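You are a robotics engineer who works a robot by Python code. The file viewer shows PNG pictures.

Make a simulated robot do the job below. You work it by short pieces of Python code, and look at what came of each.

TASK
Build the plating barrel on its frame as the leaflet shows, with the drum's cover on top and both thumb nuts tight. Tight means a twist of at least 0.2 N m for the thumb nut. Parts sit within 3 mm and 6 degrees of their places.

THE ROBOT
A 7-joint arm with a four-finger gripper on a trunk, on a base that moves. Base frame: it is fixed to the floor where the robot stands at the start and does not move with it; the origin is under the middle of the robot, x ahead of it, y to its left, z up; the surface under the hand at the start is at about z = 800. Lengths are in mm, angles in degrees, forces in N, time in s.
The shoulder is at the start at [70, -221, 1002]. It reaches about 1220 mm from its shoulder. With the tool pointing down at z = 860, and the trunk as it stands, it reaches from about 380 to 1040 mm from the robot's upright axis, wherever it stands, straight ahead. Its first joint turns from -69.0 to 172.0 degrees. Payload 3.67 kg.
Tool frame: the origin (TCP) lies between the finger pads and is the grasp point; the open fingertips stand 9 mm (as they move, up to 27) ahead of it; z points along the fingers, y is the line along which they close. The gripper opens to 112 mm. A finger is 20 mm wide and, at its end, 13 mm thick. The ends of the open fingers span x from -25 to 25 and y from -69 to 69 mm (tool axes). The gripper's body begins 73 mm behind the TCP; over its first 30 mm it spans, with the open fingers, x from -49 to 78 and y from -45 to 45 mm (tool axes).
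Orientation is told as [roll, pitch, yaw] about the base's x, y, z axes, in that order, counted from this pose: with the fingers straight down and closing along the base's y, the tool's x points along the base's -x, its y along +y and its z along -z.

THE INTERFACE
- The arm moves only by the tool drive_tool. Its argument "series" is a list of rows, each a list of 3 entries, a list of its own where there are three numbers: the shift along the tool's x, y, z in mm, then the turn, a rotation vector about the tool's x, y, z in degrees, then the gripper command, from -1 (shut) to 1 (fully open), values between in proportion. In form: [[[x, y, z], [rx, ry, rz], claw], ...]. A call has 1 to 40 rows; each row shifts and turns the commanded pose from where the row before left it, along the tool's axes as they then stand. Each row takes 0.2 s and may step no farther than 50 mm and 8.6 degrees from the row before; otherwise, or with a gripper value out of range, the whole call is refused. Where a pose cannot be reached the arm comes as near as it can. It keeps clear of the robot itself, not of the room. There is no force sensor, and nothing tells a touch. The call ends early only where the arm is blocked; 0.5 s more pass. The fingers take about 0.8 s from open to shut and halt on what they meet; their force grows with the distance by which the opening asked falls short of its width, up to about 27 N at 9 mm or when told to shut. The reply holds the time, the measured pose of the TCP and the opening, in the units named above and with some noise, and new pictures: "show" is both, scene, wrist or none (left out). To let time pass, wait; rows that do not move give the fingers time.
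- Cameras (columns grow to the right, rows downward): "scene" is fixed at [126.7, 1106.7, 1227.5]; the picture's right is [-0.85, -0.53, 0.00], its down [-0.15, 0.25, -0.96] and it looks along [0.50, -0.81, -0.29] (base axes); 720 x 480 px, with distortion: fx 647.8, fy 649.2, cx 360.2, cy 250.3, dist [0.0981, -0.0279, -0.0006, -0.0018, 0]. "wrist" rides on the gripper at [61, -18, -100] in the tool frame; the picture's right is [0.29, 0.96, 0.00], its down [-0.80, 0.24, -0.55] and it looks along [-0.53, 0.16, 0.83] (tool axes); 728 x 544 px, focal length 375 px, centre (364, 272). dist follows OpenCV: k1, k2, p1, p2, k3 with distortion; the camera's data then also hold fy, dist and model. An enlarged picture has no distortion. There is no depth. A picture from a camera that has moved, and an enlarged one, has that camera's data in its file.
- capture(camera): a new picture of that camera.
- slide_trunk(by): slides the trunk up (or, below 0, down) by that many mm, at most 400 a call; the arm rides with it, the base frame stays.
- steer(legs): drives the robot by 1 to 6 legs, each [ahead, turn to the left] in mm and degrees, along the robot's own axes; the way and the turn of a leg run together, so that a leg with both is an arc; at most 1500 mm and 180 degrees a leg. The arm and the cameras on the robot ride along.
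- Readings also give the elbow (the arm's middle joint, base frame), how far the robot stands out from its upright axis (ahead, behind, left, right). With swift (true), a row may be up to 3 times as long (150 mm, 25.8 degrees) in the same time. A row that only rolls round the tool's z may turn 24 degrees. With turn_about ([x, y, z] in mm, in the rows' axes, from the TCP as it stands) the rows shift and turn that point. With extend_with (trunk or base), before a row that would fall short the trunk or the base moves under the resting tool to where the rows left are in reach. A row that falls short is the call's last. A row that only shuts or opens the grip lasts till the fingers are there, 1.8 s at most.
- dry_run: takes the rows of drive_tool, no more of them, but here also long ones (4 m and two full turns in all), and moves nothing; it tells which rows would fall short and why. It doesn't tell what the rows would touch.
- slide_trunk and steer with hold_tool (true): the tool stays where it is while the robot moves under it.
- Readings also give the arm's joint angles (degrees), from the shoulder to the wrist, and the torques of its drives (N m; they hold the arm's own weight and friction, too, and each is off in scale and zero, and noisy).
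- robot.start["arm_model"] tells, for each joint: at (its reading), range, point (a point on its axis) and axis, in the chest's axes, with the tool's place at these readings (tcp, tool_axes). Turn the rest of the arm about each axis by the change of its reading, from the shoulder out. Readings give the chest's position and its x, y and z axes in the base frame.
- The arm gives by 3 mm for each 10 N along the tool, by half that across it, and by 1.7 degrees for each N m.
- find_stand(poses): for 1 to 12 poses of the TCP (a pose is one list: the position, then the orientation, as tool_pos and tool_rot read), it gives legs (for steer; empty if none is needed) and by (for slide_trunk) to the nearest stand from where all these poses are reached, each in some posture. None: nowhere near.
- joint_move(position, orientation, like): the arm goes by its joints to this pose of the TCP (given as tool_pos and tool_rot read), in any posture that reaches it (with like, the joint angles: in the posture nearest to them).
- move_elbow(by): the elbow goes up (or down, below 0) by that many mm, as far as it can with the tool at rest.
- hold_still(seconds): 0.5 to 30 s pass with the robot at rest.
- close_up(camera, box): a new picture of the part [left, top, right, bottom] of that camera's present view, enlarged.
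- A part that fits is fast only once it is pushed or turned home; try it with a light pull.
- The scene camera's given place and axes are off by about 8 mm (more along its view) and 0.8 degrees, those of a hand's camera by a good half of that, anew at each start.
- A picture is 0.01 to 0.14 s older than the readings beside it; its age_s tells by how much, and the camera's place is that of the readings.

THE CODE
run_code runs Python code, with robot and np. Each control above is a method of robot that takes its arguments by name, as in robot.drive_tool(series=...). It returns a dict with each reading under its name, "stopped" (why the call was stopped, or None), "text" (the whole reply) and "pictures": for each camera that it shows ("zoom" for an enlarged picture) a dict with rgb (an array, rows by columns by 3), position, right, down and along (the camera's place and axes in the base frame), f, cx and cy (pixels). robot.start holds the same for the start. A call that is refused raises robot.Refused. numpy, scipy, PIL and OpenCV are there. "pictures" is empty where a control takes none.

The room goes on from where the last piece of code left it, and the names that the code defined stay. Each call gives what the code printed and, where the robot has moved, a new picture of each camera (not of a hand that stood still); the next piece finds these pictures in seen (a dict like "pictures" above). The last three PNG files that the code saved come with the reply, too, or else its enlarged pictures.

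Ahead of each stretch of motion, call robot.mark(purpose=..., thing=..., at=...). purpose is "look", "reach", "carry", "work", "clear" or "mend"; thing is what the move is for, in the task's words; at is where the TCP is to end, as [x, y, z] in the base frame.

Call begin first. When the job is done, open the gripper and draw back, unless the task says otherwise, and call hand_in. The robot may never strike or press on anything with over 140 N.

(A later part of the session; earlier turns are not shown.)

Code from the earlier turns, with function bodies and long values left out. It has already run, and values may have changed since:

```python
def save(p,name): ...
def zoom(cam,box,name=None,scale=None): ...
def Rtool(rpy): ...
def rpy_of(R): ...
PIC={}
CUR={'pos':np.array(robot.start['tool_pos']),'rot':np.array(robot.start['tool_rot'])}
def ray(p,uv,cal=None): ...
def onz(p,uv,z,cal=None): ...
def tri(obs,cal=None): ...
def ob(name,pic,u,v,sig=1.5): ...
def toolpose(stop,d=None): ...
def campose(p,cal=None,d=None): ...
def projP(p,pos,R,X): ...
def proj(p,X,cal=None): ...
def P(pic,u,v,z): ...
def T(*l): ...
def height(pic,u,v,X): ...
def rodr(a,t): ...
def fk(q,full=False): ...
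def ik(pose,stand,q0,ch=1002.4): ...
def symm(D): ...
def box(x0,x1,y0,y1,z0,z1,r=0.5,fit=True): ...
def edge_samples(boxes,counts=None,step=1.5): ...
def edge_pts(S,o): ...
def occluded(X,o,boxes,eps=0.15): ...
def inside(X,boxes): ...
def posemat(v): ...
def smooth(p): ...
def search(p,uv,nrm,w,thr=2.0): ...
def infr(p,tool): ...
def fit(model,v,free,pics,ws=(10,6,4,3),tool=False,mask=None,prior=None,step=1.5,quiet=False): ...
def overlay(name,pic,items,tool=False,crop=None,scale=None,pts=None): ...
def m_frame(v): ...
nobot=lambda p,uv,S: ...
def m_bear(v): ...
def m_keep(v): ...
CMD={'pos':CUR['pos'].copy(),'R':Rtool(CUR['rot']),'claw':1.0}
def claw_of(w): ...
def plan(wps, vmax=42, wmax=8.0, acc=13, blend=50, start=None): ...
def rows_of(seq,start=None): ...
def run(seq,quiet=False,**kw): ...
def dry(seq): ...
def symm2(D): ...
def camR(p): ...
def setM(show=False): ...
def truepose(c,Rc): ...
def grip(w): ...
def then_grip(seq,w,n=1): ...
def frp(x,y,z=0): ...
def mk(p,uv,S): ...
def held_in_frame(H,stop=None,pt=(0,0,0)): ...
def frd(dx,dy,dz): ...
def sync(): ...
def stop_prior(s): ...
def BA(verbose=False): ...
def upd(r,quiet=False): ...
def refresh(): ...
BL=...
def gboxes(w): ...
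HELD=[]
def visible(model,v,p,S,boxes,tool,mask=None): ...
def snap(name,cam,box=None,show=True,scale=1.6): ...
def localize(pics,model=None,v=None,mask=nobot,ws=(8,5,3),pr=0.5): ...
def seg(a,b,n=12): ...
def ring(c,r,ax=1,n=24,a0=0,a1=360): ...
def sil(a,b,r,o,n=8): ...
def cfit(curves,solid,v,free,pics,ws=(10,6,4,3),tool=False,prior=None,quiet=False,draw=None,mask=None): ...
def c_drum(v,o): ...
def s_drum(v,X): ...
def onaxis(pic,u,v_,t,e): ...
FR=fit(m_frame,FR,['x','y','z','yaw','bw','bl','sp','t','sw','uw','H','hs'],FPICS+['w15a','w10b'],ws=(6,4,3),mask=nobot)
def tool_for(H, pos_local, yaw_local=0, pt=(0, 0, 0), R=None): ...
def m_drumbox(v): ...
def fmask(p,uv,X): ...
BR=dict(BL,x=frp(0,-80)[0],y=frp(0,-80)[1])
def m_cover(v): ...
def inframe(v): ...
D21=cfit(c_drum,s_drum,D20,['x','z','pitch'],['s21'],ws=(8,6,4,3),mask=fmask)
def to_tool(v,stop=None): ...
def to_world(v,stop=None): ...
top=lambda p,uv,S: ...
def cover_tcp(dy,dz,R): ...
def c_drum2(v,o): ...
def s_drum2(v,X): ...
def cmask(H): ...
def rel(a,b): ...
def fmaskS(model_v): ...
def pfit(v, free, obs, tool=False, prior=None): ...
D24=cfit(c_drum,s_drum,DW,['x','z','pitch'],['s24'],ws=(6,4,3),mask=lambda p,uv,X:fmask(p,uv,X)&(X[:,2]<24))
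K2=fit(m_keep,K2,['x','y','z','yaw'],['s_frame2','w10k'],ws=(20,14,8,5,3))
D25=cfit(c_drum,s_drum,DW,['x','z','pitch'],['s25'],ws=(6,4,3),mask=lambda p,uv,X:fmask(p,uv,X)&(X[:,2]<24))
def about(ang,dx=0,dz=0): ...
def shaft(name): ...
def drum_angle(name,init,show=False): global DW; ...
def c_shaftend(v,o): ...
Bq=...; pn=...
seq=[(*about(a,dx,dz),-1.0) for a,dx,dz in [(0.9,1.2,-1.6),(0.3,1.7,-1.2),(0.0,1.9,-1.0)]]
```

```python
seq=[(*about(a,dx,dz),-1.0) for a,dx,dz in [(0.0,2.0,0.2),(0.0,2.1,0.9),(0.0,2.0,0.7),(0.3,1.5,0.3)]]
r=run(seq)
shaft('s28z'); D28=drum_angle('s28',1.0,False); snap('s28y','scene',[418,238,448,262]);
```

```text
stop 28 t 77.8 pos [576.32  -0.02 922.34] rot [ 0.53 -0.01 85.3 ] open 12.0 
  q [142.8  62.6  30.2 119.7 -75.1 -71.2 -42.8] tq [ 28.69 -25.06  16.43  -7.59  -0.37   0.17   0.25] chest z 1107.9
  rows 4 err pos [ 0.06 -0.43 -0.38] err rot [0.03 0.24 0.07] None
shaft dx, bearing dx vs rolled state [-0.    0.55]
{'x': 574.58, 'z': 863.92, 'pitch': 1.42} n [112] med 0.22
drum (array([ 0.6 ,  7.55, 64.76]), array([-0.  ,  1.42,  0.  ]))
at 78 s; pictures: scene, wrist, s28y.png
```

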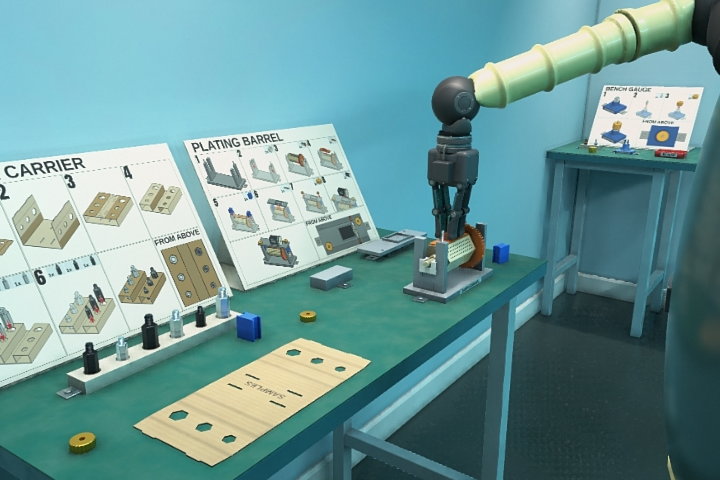

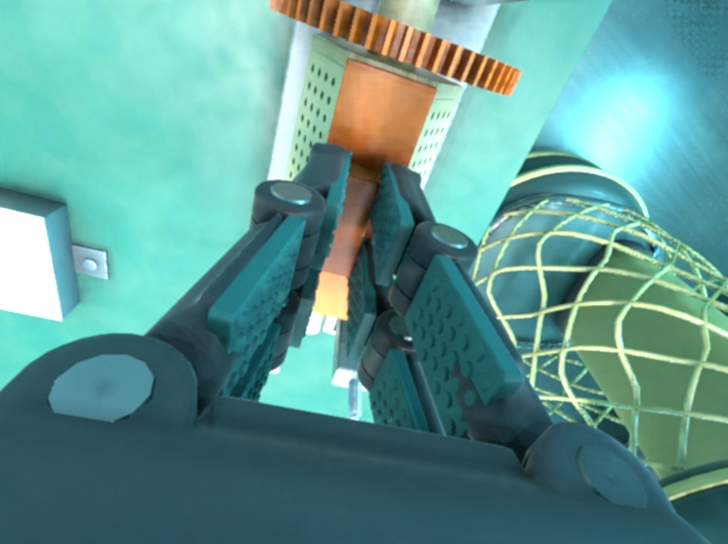

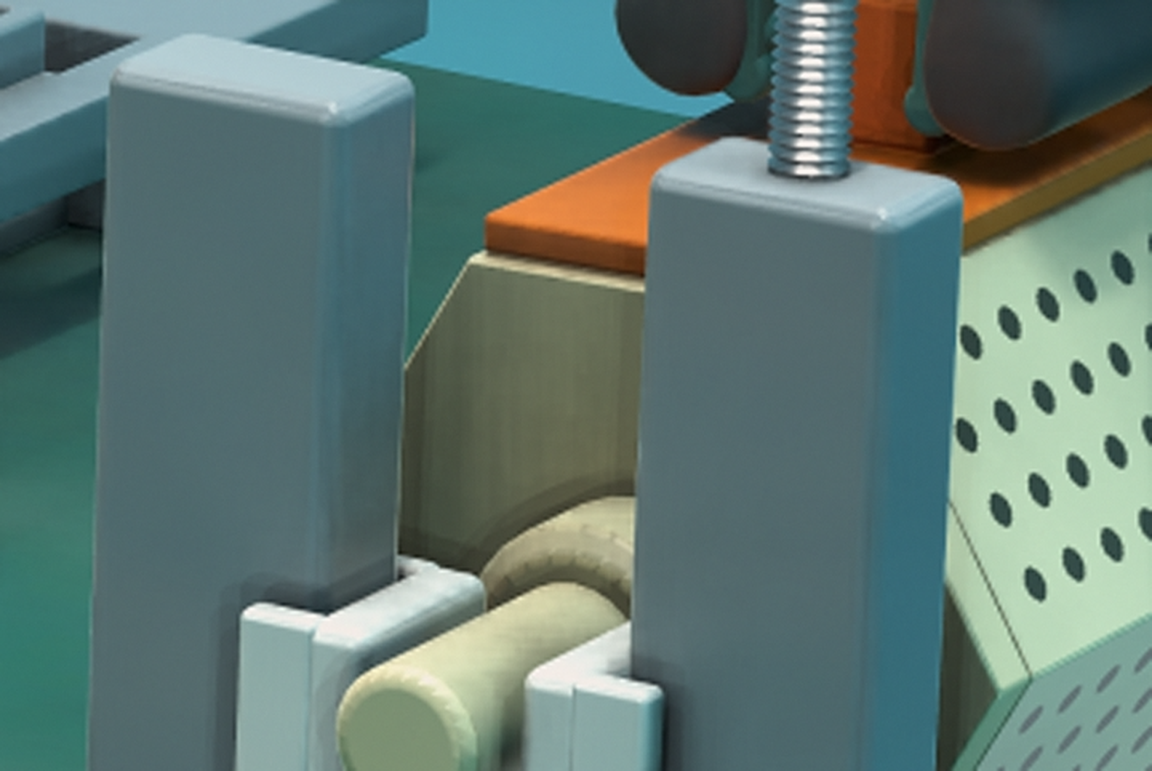

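```python
robot.mark(purpose='clear',thing="drum's cover",at=[CMD['pos'][0],CMD['pos'][1],970])
r=run([(*about(0.5,1.2,0.3),claw_of(w)) for w in (7,10,13,17,22,28)])
shaft('s29z'); snap('s29y','scene',[418,238,448,262]); D29=drum_angle('s29',2.0,True); D29b=drum_angle('s29',6.0,False)
```

```text
stop 29 t 79.8 pos [575.68   0.49 922.79] rot [ 0.59 -0.12 85.32] open 27.7 
  q [142.8  62.6  30.2 119.7 -74.9 -71.2 -42.8] tq [ 29.08 -24.33  15.5   -7.5    0.07  -0.2    0.14] chest z 1107.9
  rows 6 err pos [-0.48  0.07  0.08] err rot [0.13 0.09 0.09] None
shaft dx, bearing dx vs rolled state [-0.4   0.41]
{'x': 574.07, 'z': 864.04, 'pitch': 1.04} n [109] med 0.43
drum (array([ 0.1 ,  7.51, 64.88]), array([-0.  ,  1.04,  0.  ]))
{'x': 574.23, 'z': 863.99, 'pitch': 6.75} n [108] med 0.23
drum (array([ 0.26,  7.52, 64.82]), array([ 0.  ,  6.75, -0.  ]))
at 80 s; pictures: scene, wrist, s29y.png, s29.png
```

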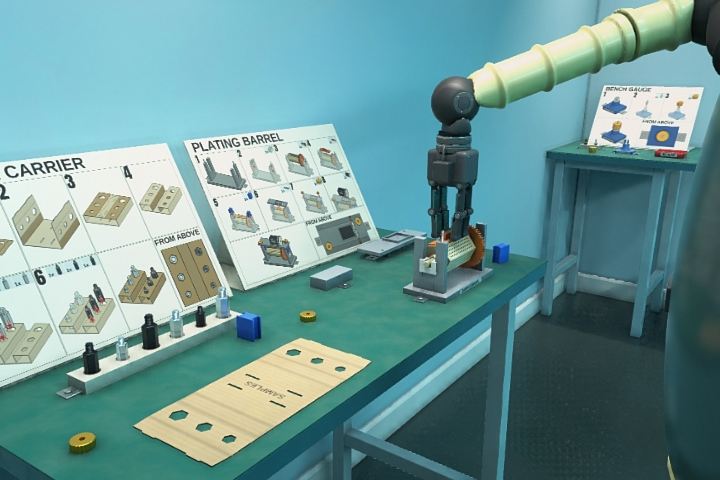

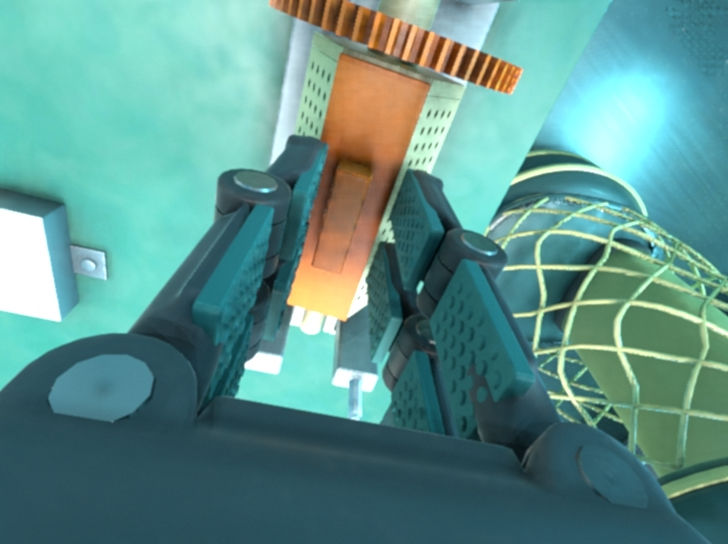

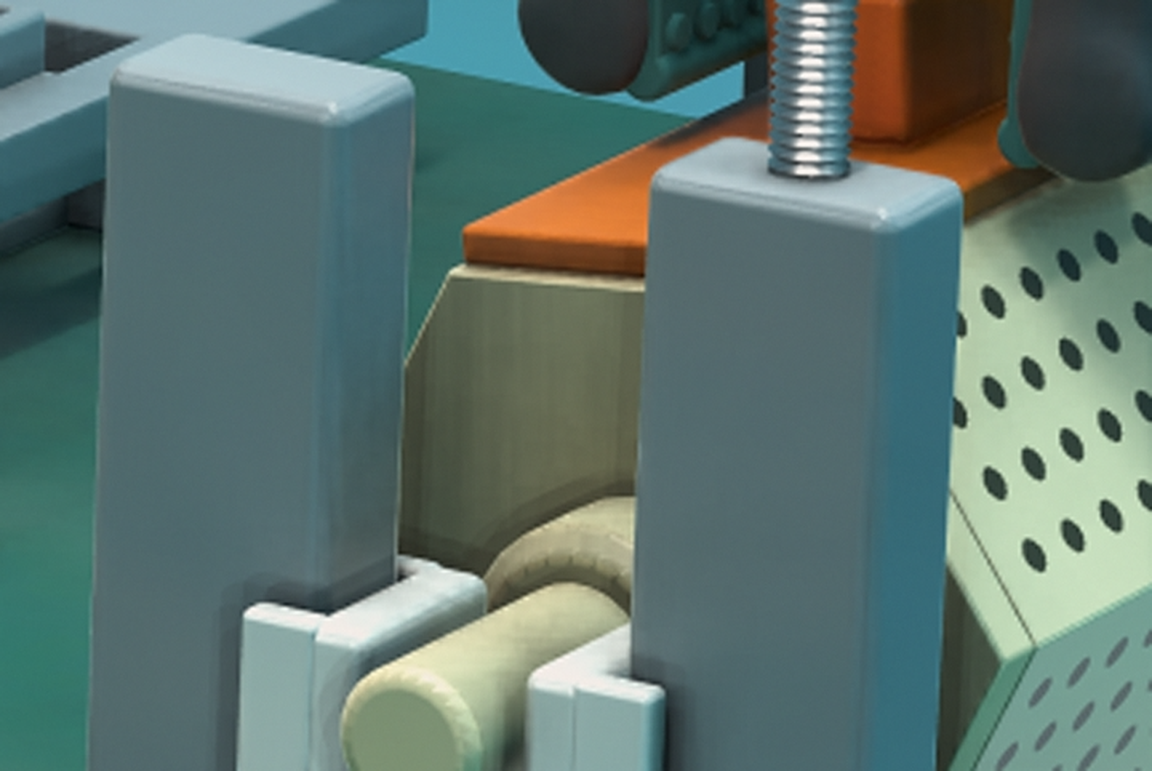

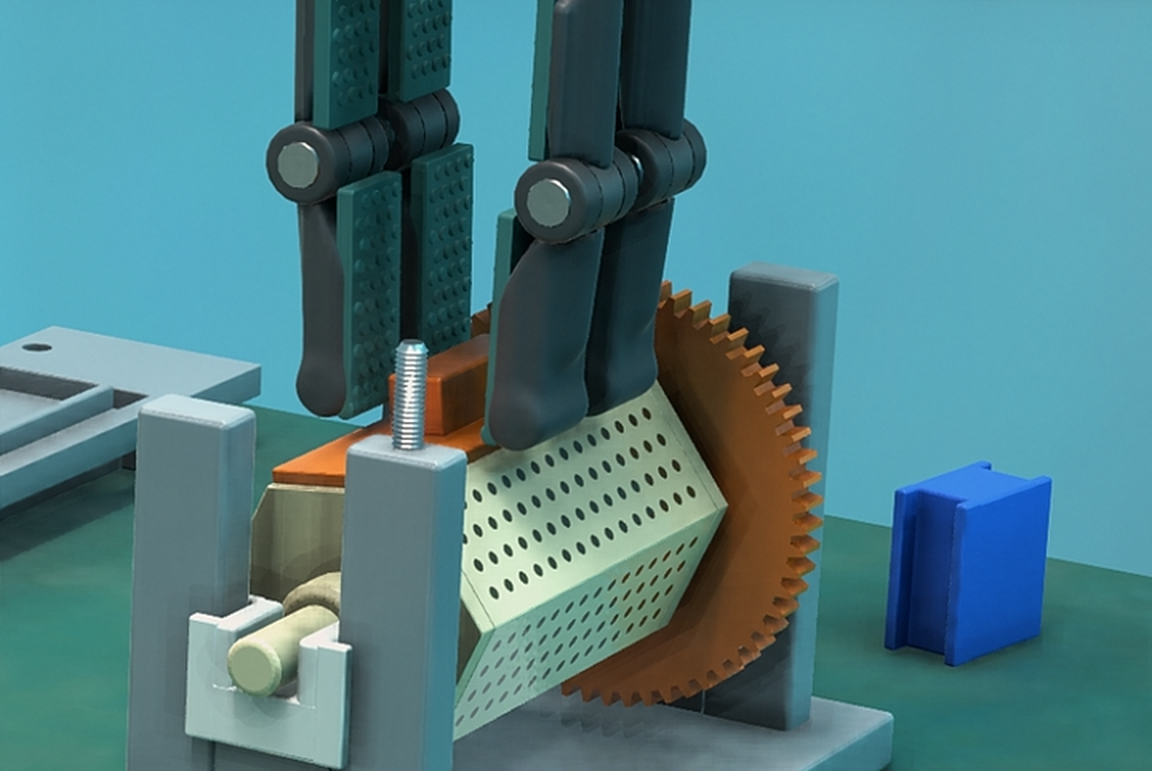

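```python
snap('w29','wrist',[230,0,530,225],show=False)
for pn,init in [('w22',D21),('w23',D21),('w24',D24),('w25',D25),('w29',D29b)]:
    st=PIC[pn]['stop']; DT=to_tool(init,st)
    DT=cfit(c_drum2,s_drum2,DT,['x','y','z','pitch'],[pn],ws=(10,6,4,3),tool=True,prior={'z':0.5},quiet=True,mask=lambda p,uv,X:(np.abs(X[:,0])>16.5)|(X[:,1]<-52),draw={'a.png':pn})
    print(pn,np.array([DT[k] for k in 'xyz']),*inframe(to_world(DT,st)))
```

```text
w22 [ 2.17  0.15 67.88] [ 1.4   6.49 65.09] [0.   6.23 0.  ]
w23 [-0.42  0.01 58.75] [ 0.22  6.37 64.6 ] [0.   6.19 0.  ]
w24 [-1.77  0.15 58.7 ] [ 0.82  7.25 64.74] [-0.   -0.01  0.  ]
w25 [-1.32 -0.41 58.62] [ 0.88  6.82 65.17] [-0.    7.84 -0.  ]
w29 [ 0.23  0.73 58.8 ] [ 0.45  6.68 64.84] [-0.    6.63 -0.  ]
at 80 s; pictures: a.png
```

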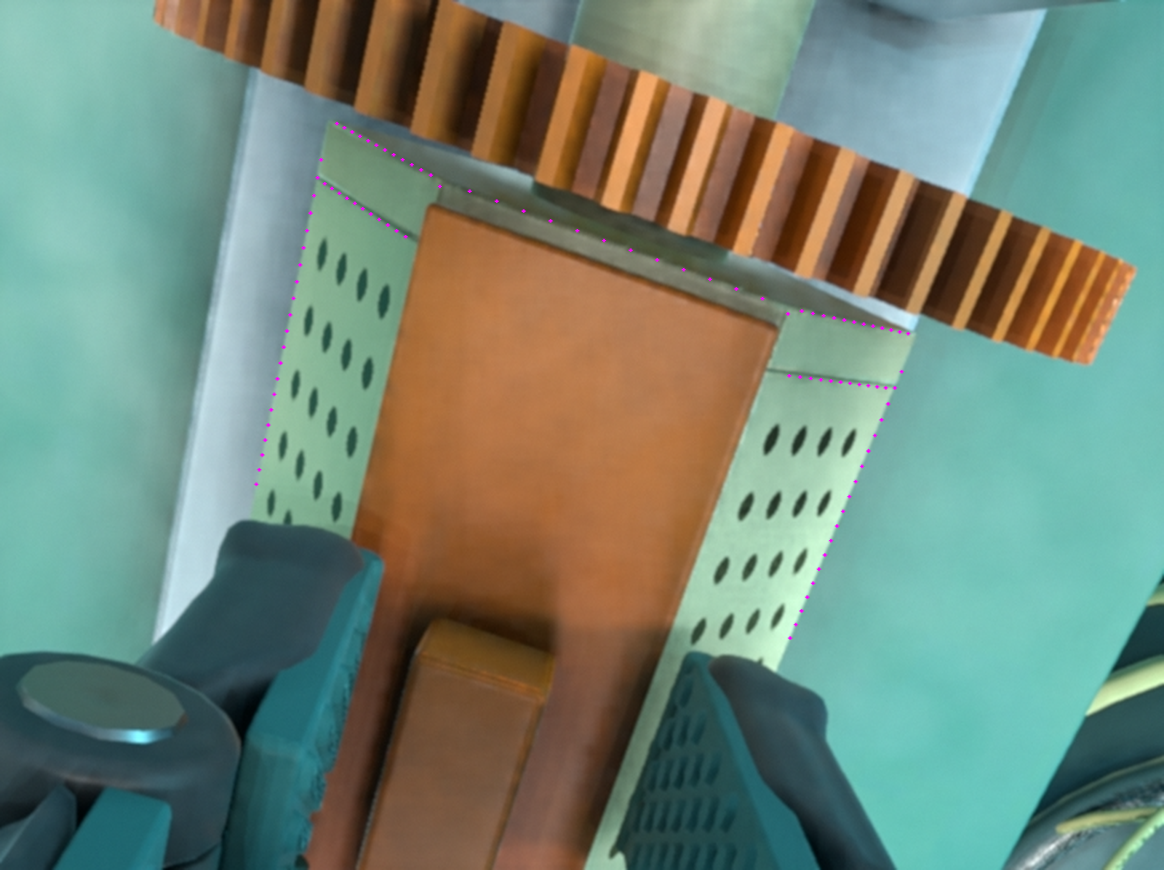

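```python
p0=CMD['pos'].copy()
GK=np.array([K2['x'],K2['y'],856.0])
robot.mark(purpose='reach',thing='first blue keeper',at=list(GK))
seq=plan([dict(pos=[p0[0],p0[1],978],rot=[0,0,85],b=30,w=30),dict(pos=[GK[0],GK[1],975],rot=[0,0,K2['yaw']],w=40,b=55),dict(pos=GK+[0,0,28],v=30)])
for q in seq: print(q[0],end=' ')
dry(seq)
r=run(seq)
snap('w30','wrist',[250,80,490,310]); snap('s30','scene',[440,205,560,285])
K2w=fit(m_keep,K2,['x','y','yaw'],['w30'],ws=(10,6,4,3))
```

```text
[576.17   0.42 928.23] [576.17   0.42 944.78] [574.6   -7.01 970.47] [567.22 -41.79 977.34] [559.19 -79.64 976.75] [ 551.16 -117.49  976.15] [ 543.2  -155.02  973.75] [ 537.75 -180.73  957.78] [ 535.72 -190.29  932.27] [ 535.56 -191.05  906.07] [ 535.56 -191.05  889.52] [ 535.56 -191.05  884.  ] dry 12 every row is in reach
stop 30 t 83.5 pos [ 537.42 -192.36  883.6 ] rot [ 0.11  0.05 74.46] open 39.4 
  q [150.5  88.4  28.5 112.9 -89.  -88.6 -50.9] tq [ 19.79 -36.33  18.2   -3.27   0.26  -0.19   0.2 ] chest z 1105.5
  rows 12 err pos [ 1.86 -1.31 -0.4 ] err rot [-0.02  0.11 -0.18] None
{'x': 536.23, 'y': -190.9, 'yaw': 74.89} n [222] med 0.51
at 83 s; pictures: scene, wrist, w30.png, s30.png
```

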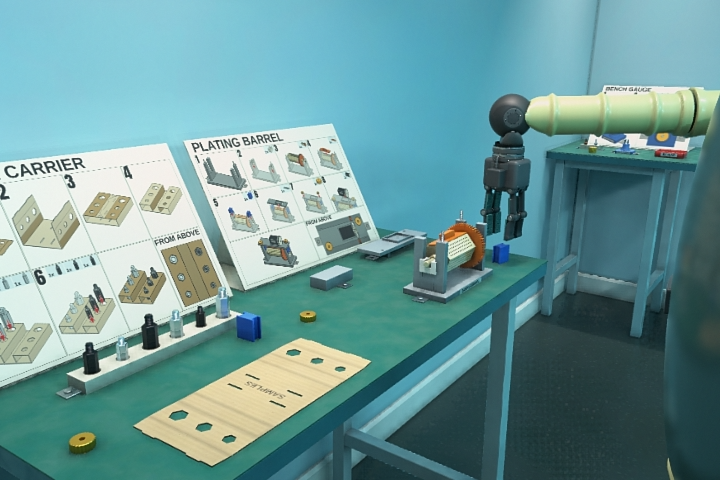

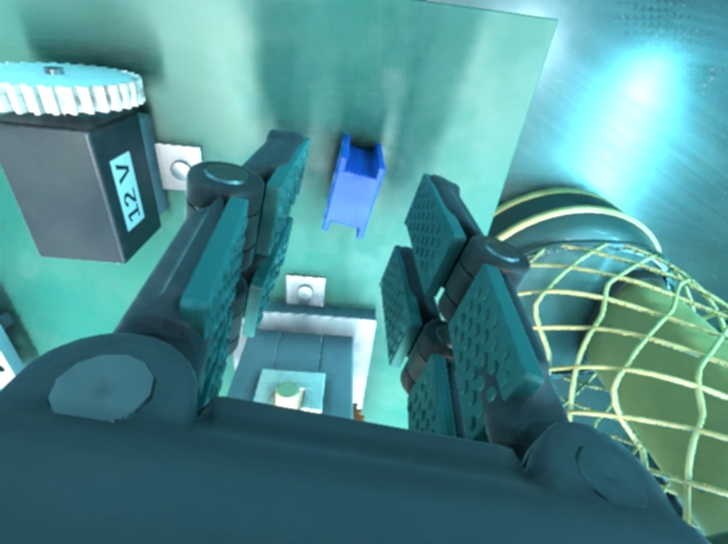

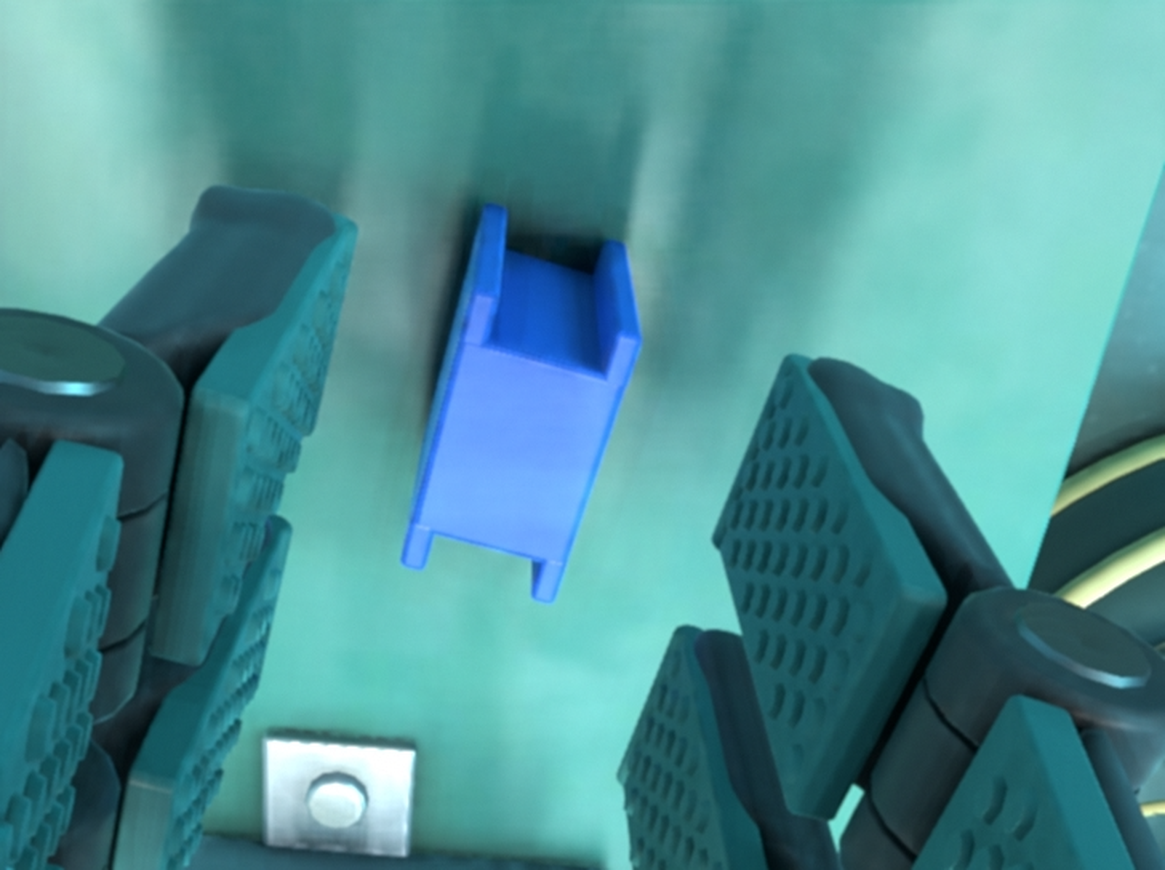

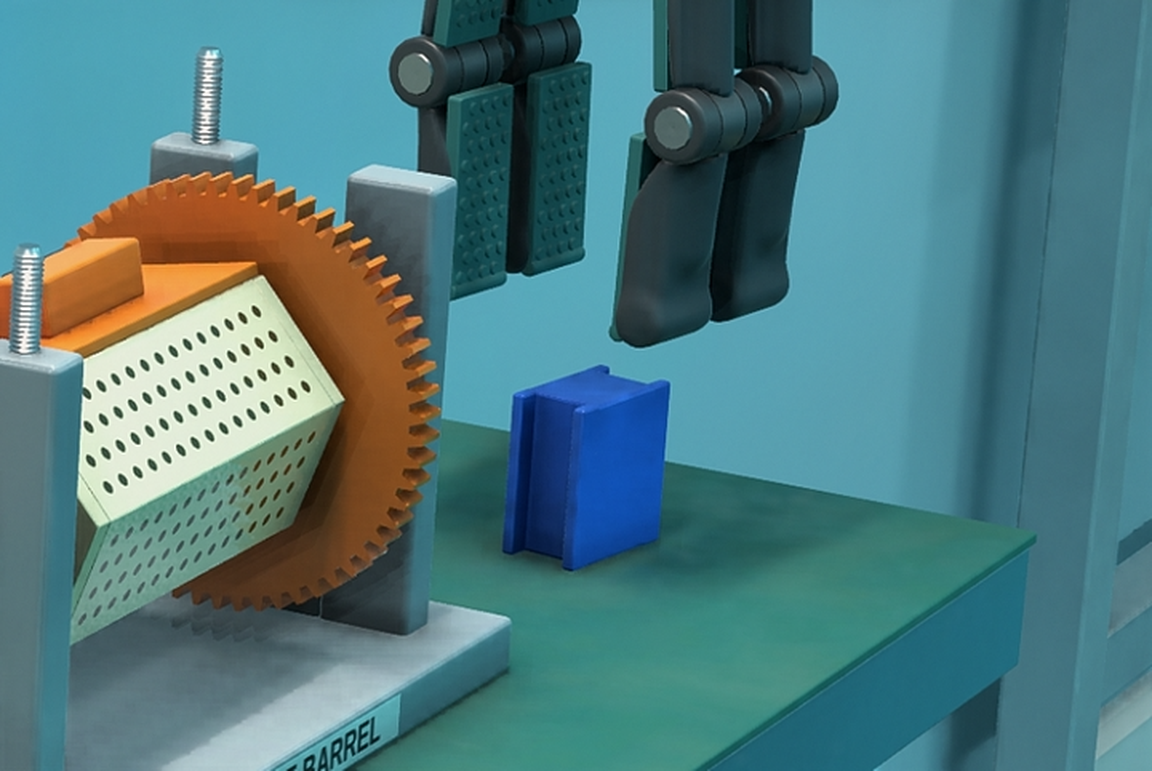

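```python
snap('w30m','wrist',[0,50,240,280],show=False); snap('w30b','wrist',[220,260,400,420],show=False)
d=np.array([K2w['x'],K2w['y'],0])-CUR['pos']*[1,1,0]
tg=CMD['pos']+0.85*d; tg[2]=856.2
seq=plan([dict(pos=tg+[0,0,12],rot=[0,0,74.9],w=35,b=5),dict(pos=tg,v=12,w=32)])
r=run(then_grip(seq,0))
snap('w31','wrist',[250,80,490,310]); snap('s31','scene',[465,205,555,275])
HK=to_tool(K2w); print({k:round(HK[k],2) for k in ['x','y','z','roll','pitch','yaw']})
HK.update(roll=180,pitch=0,yaw=180)
HK=fit(m_keep,HK,['x','y','z'],['w31','s31'],ws=(10,6,4,3),tool=True,mask=lambda p,uv,S:(S[:,2]<27) if p['cam']=='scene' else (np.abs(S[:,1])<7.5))
```

```text
stop 31 t 85.0 pos [ 536.07 -189.87  856.03] rot [ 0.34 -0.09 74.83] open 19.1 
  q [148.8  88.2  26.9 113.  -90.1 -85.6 -51. ] tq [ 20.61 -34.91  18.26  -2.89   0.05  -0.23   0.14] chest z 1105.5
  rows 5 err pos [ 1.53 -0.06 -0.17] err rot [ 0.18  0.3  -0.07] None
{'x': np.float64(1.04), 'y': np.float64(-0.76), 'z': np.float64(56.64), 'roll': np.float64(179.66), 'pitch': np.float64(-0.09), 'yaw': np.float64(179.94)}
{'x': 1.34, 'y': 0.39, 'z': 56.21} n [83, 116] med 0.63
at 85 s; pictures: scene, wrist, w31.png, s31.png
```

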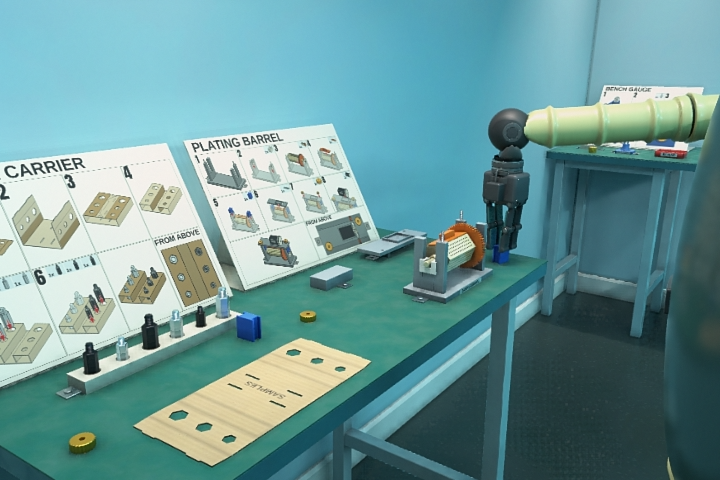

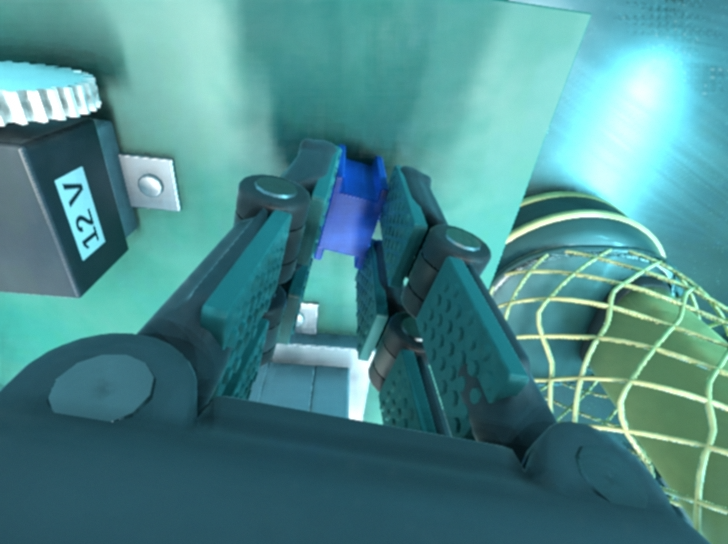

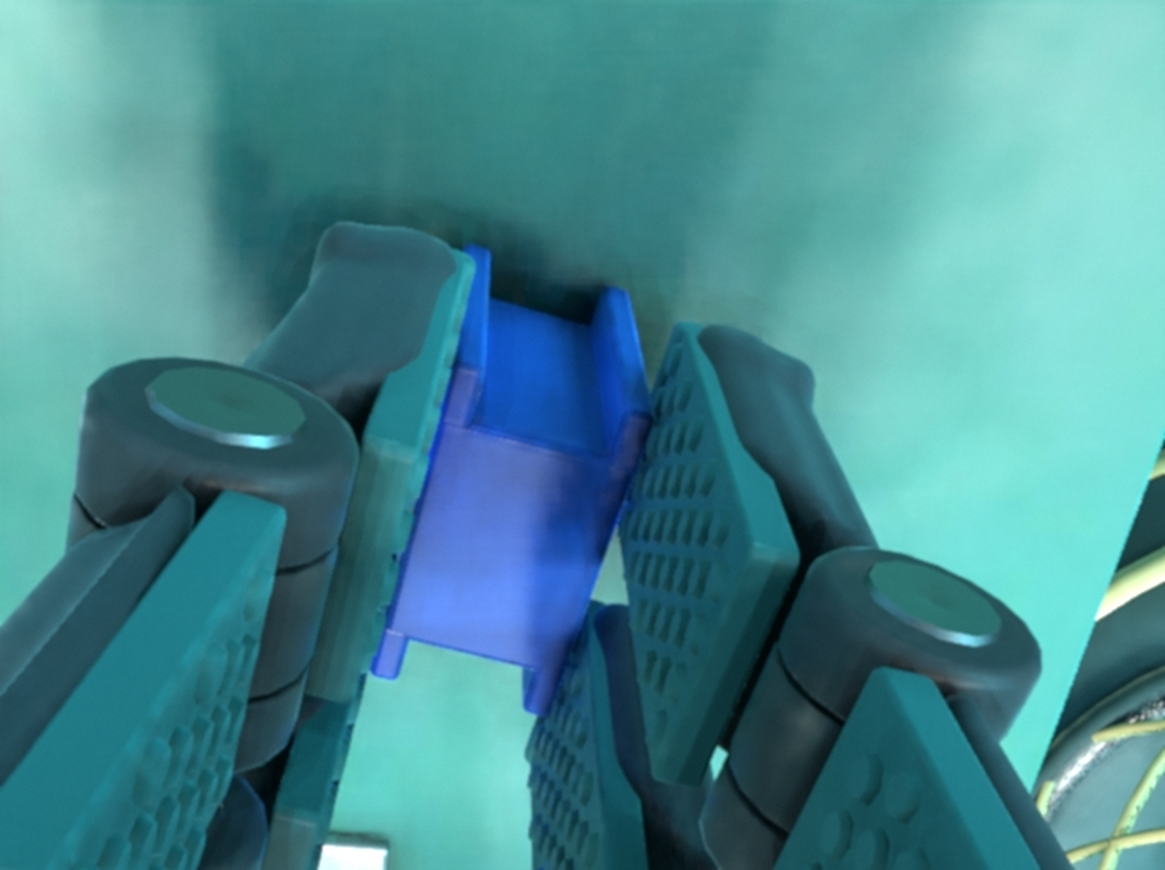

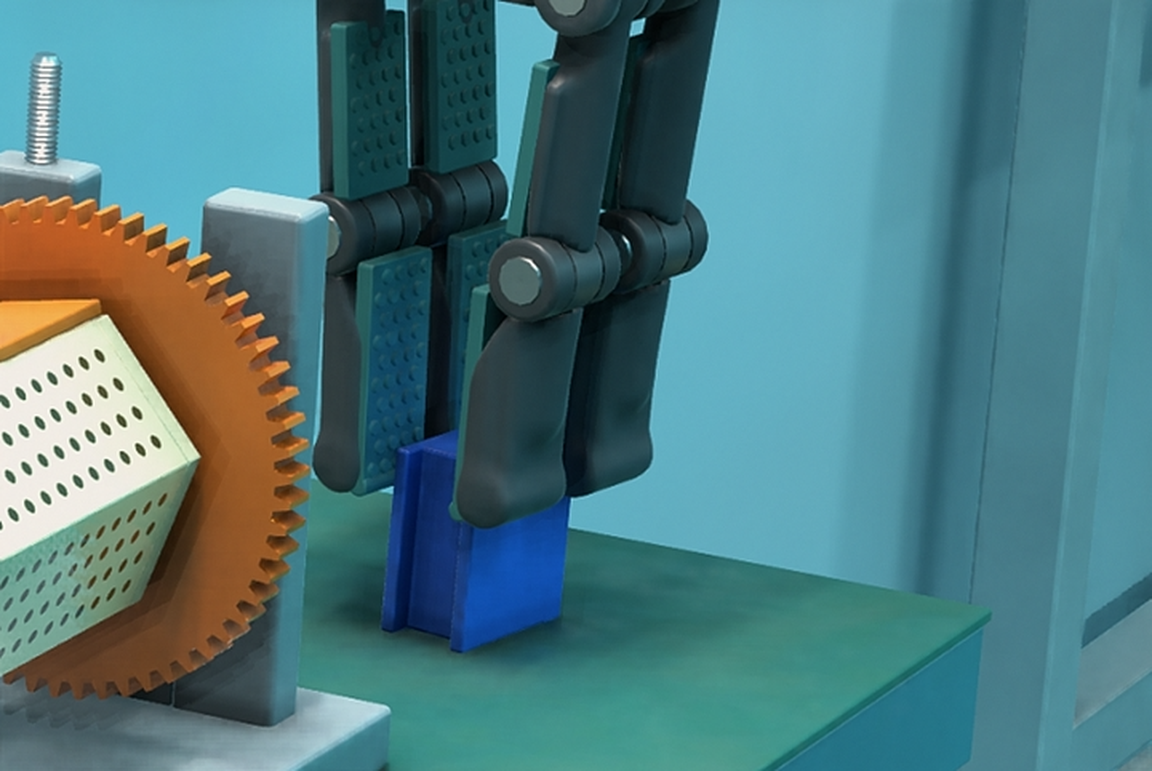

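```python
RK=Rtool([0,0,FR['yaw']])
tg=tool_for(dict(HK,y=0),(0,-FR['sp'],FR['H']+7),R=RK); print(tg)
p0=CMD['pos'].copy()
seq=plan([dict(pos=[p0[0],p0[1],900],b=20),dict(pos=[p0[0]+6,p0[1]+10,998],rot=[0,0,30],b=45),dict(pos=[tg[0],tg[1],1000],R=RK,b=18),dict(pos=tg,v=14)])
for q in seq: print(q[0],round(rpy_of(q[1])[2]),end=' ')
dry(seq)
robot.mark(purpose='carry',thing='first blue keeper',at=list(tg-[0,0,32]))
r=run(seq)
HELD[:]=[(m_keep,HK)]
snap('w32','wrist',[250,80,490,310]); snap('w32c','wrist',[310,90,430,210],show=False); snap('w32b','wrist',[330,20,728,320],show=False);snap('s32','scene',[410,170,530,250])
```

```text
[567.73 -86.04 970.76]
[ 534.55 -189.81  862.49] 75 [ 534.55 -189.81  881.36] 75 [ 535.04 -188.99  905.31] 72 [ 535.91 -187.53  922.29] 65 [ 536.96 -185.78  939.47] 57 [ 538.03 -183.98  956.58] 49 [ 539.58 -180.24  971.52] 41 [ 541.86 -173.65  983.22] 33 [ 545.41 -162.43  992.74] 25 [ 550.41 -145.74  998.17] 17 [ 556.4  -125.11  999.17] 10 [ 562.17 -105.2   999.59] 2 [565.61 -93.34 997.64] -3 [567.34 -87.38 990.6 ] -5 [567.73 -86.04 977.05] -5 [567.73 -86.04 970.76] -5 dry 16 every row is in reach
stop 32 t 88.6 pos [568.3  -85.57 971.13] rot [ 0.01  0.14 -4.84] open 19.1 
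  q [148.   73.6  33.3 115.9 -77.3 -84.4  38.9] tq [ 25.4  -30.06  18.21  -5.98   0.14  -0.34   0.17] chest z 1109.8
  rows 16 err pos [0.57 0.48 0.37] err rot [0.02 0.14 0.13] None
at 89 s; pictures: scene, wrist, w32.png, s32.png
```

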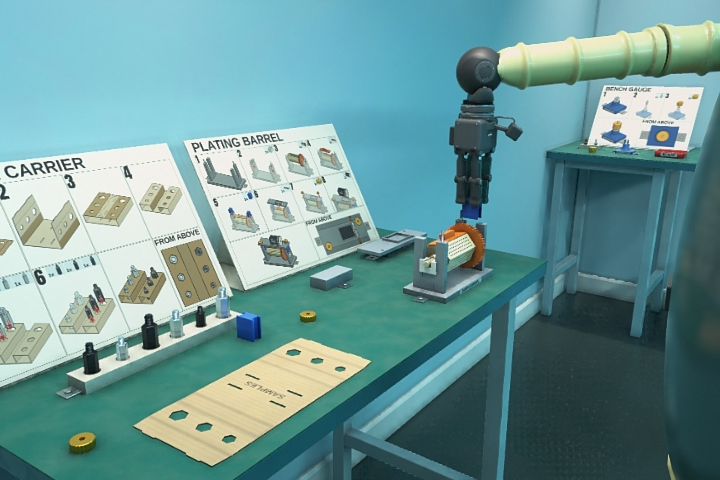

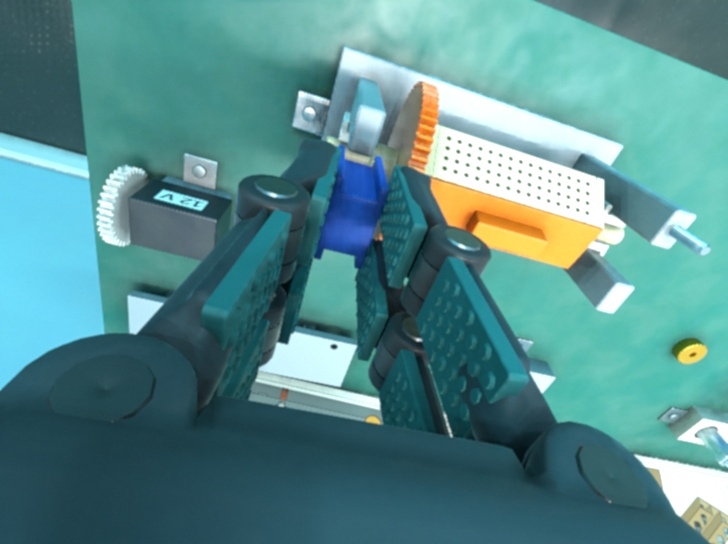

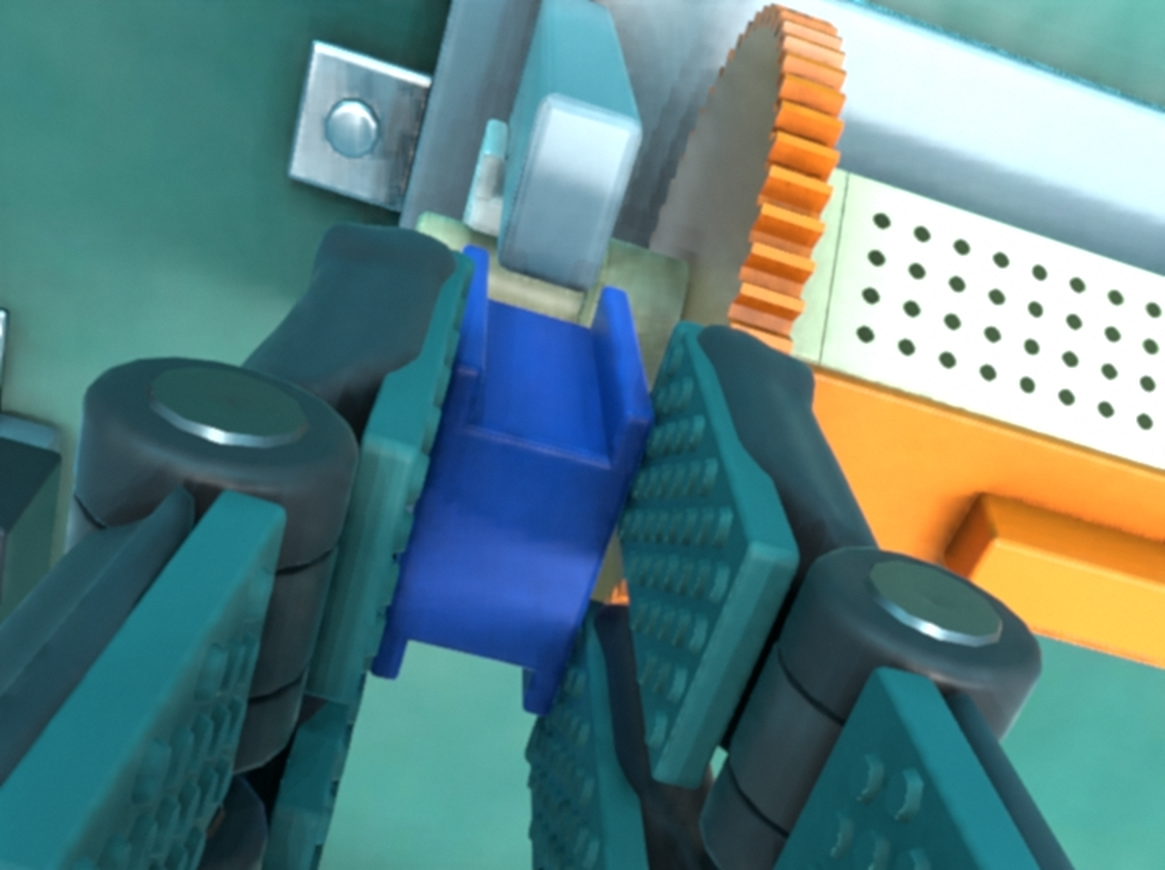

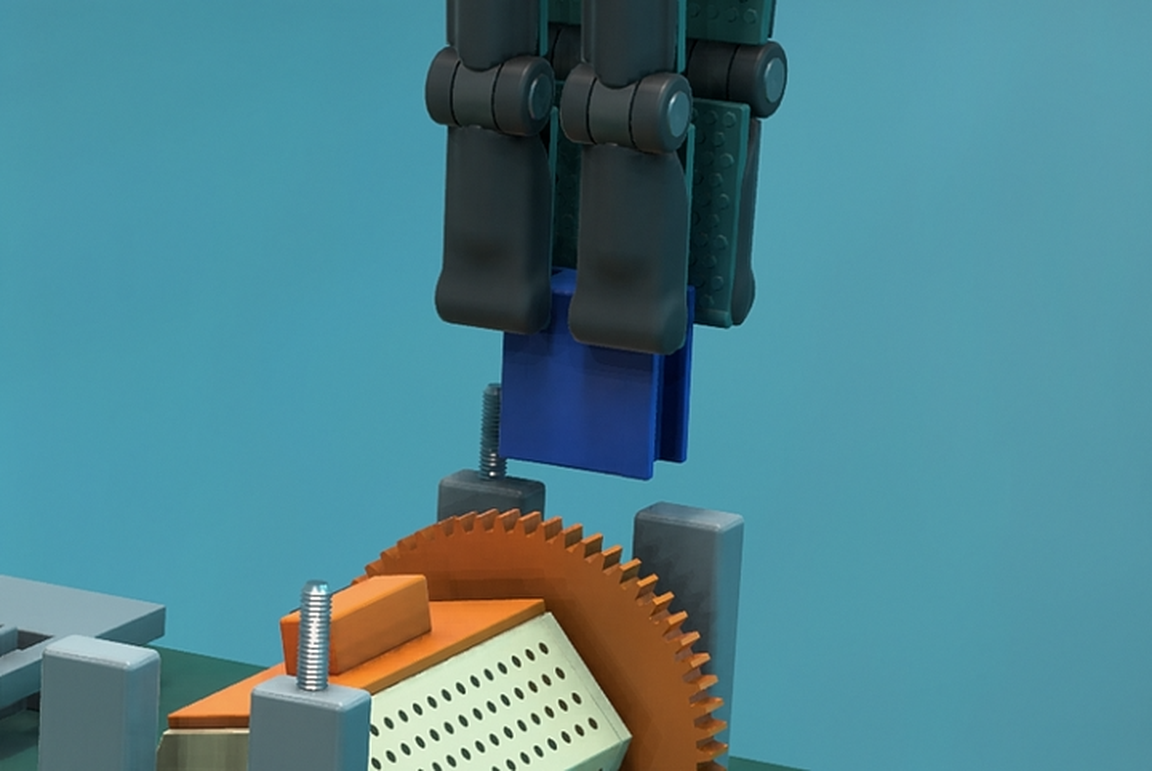

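```python
STATIC=[(lambda v:[box(-31,31,-53,53,-27,31),box(-8,8,-21,21,28,43),box(-46,46,-64.5,-55,-46,46),box(-10.5,10.5,-77.5,62.5,-10.5,10.5),box(-6.5,6.5,-103,88.5,-6.5,6.5)],dict(D29b)),(m_bear,BL),(m_bear,BR)]
def smask(v,base=nobot):
    def m(p,uv,S):
        t,Q=posemat(v); X=S[:,:3]@Q.T+t; pos,R=campose(p); ok=base(p,uv,S)
        for mm,mv in STATIC:
            a,A=posemat(mv); ok=ok&~occluded((X-a)@A,A.T@(pos-a),mm(mv),eps=-0.4)
        return ok
    return m
def align_keeper(n,H):
    wm=lambda p,uv,S:(np.abs(S[:,1])<7.5)|((S[:,1]*np.sign(np.cos(np.radians(H['yaw'])))<0)&(S[:,2]<27))
    localize(['w%d'%n,'w%dc'%n,'w%db'%n],mask=smask(FR),pr=0.15)
    H=fit(m_keep,H,['x','y'],['w%d'%n,'w%dc'%n],ws=(8,6,4,3),tool=True,mask=lambda p,uv,S:(np.abs(S[:,1])<7.5),step=0.7)
    W=to_world(H); print('wrist',inframe(W))
    W2=fit(m_keep,W,['x','z'],['s%d'%n],ws=(8,6,4,3),mask=lambda p,uv,S:S[:,2]<27,step=0.7,quiet=True); print('scene',inframe(W2))
    overlay('a.png','w%dc'%n,[(m_keep,H,True),(m_frame,FR)]); overlay('b.png','s%d'%n,[(m_keep,W2),(m_frame,FR)],scale=3.2,crop=(600,500,1700,1250))
    return H
HK=align_keeper(32,HK)
```

```text
localize shift [-0.5  -0.54  0.13] pos [567.8  -86.11 971.26] err [ 0.07 -0.06  0.5 ]
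{'x': 1.13, 'y': -0.03} n [158, 118] med 0.73
wrist (array([  0.15, -80.18, 115.89]), array([0.01, 0.14, 0.13]))
scene (array([  0.15, -80.18, 115.89]), array([0.01, 0.14, 0.13]))
at 89 s; pictures: a.png, b.png
```

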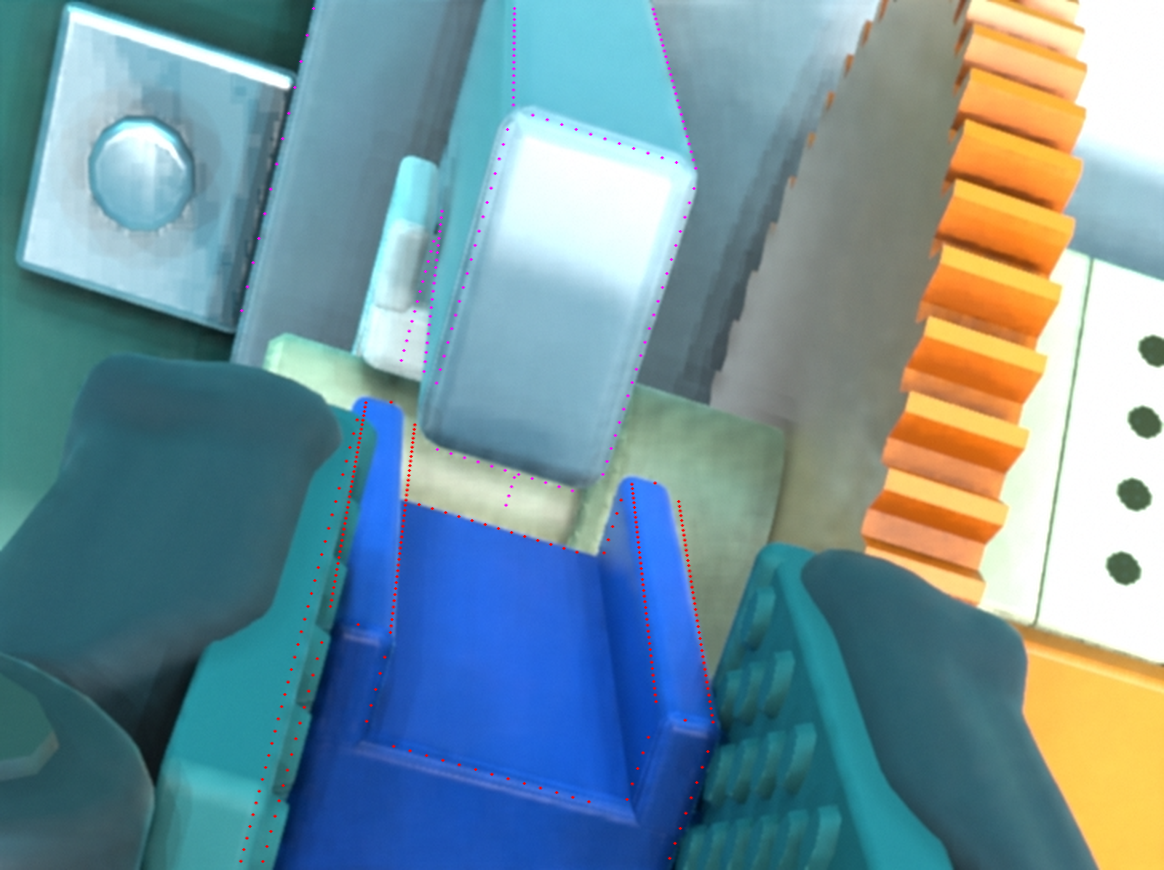

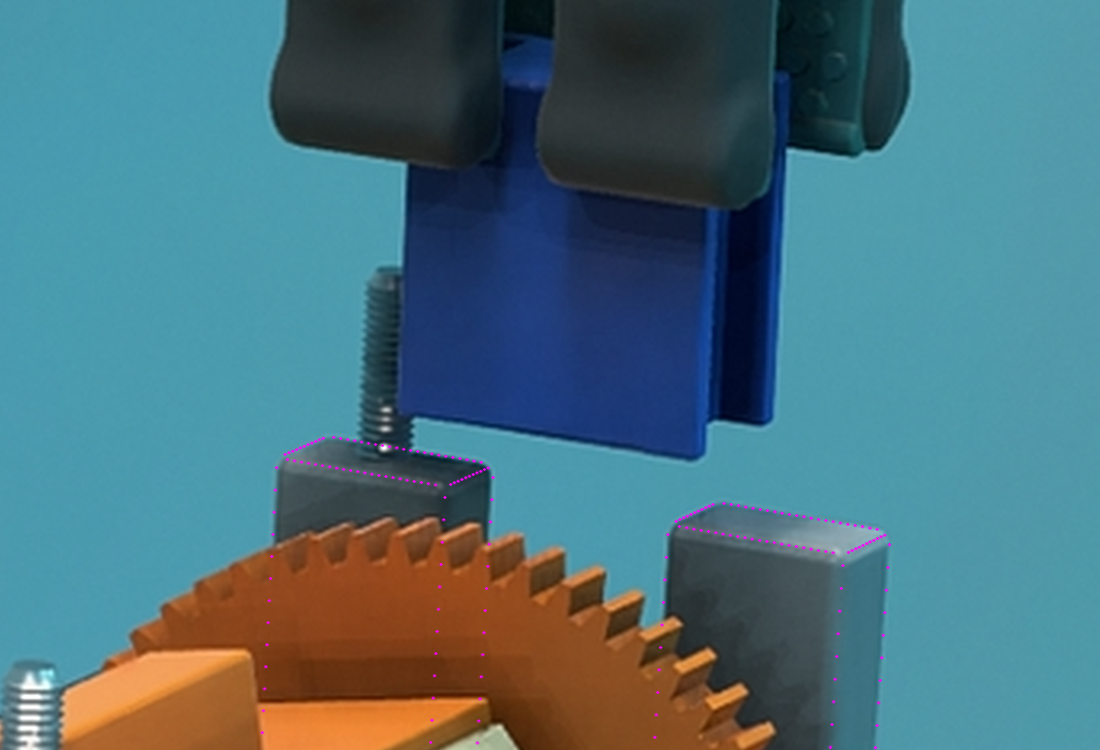

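```python
def refit_keeper(n,H):
    km=lambda p,uv,S:(S[:,2]<27) if p['cam']=='scene' else ((np.abs(S[:,1])<7.5)|((S[:,2]<14)&(np.abs(S[:,0])>15)))
    H=fit(m_keep,H,['x','y','roll'],['w%d'%n,'w%dc'%n],ws=(10,8,6,4,3),tool=True,mask=km,step=0.7)
    print('wrist',inframe(to_world(H)))
    H2=fit(m_keep,H,['x','z'],['s%d'%n],ws=(6,4,3),tool=True,mask=km,step=0.7); print('scene',inframe(to_world(H2)))
    overlay('a.png','w%dc'%n,[(m_keep,H,True),(m_frame,FR)]); overlay('b.png','s%d'%n,[(m_keep,H2,True),(m_frame,FR)],scale=3.2,crop=(300,500,1700,1250))
    return H
HK=refit_keeper(32,dict(HK,y=-0.7,roll=179))
```

```text
{'x': 1.14, 'y': -0.69, 'roll': 178.51} n [208, 155] med 0.39
wrist (array([  0.14, -80.85, 115.89]), array([-1.48,  0.14,  0.13]))
{'x': 0.9, 'z': 56.15} n [185] med 0.16
scene (array([  0.38, -80.84, 115.96]), array([-1.48,  0.14,  0.13]))
at 89 s; pictures: a.png, b.png
```

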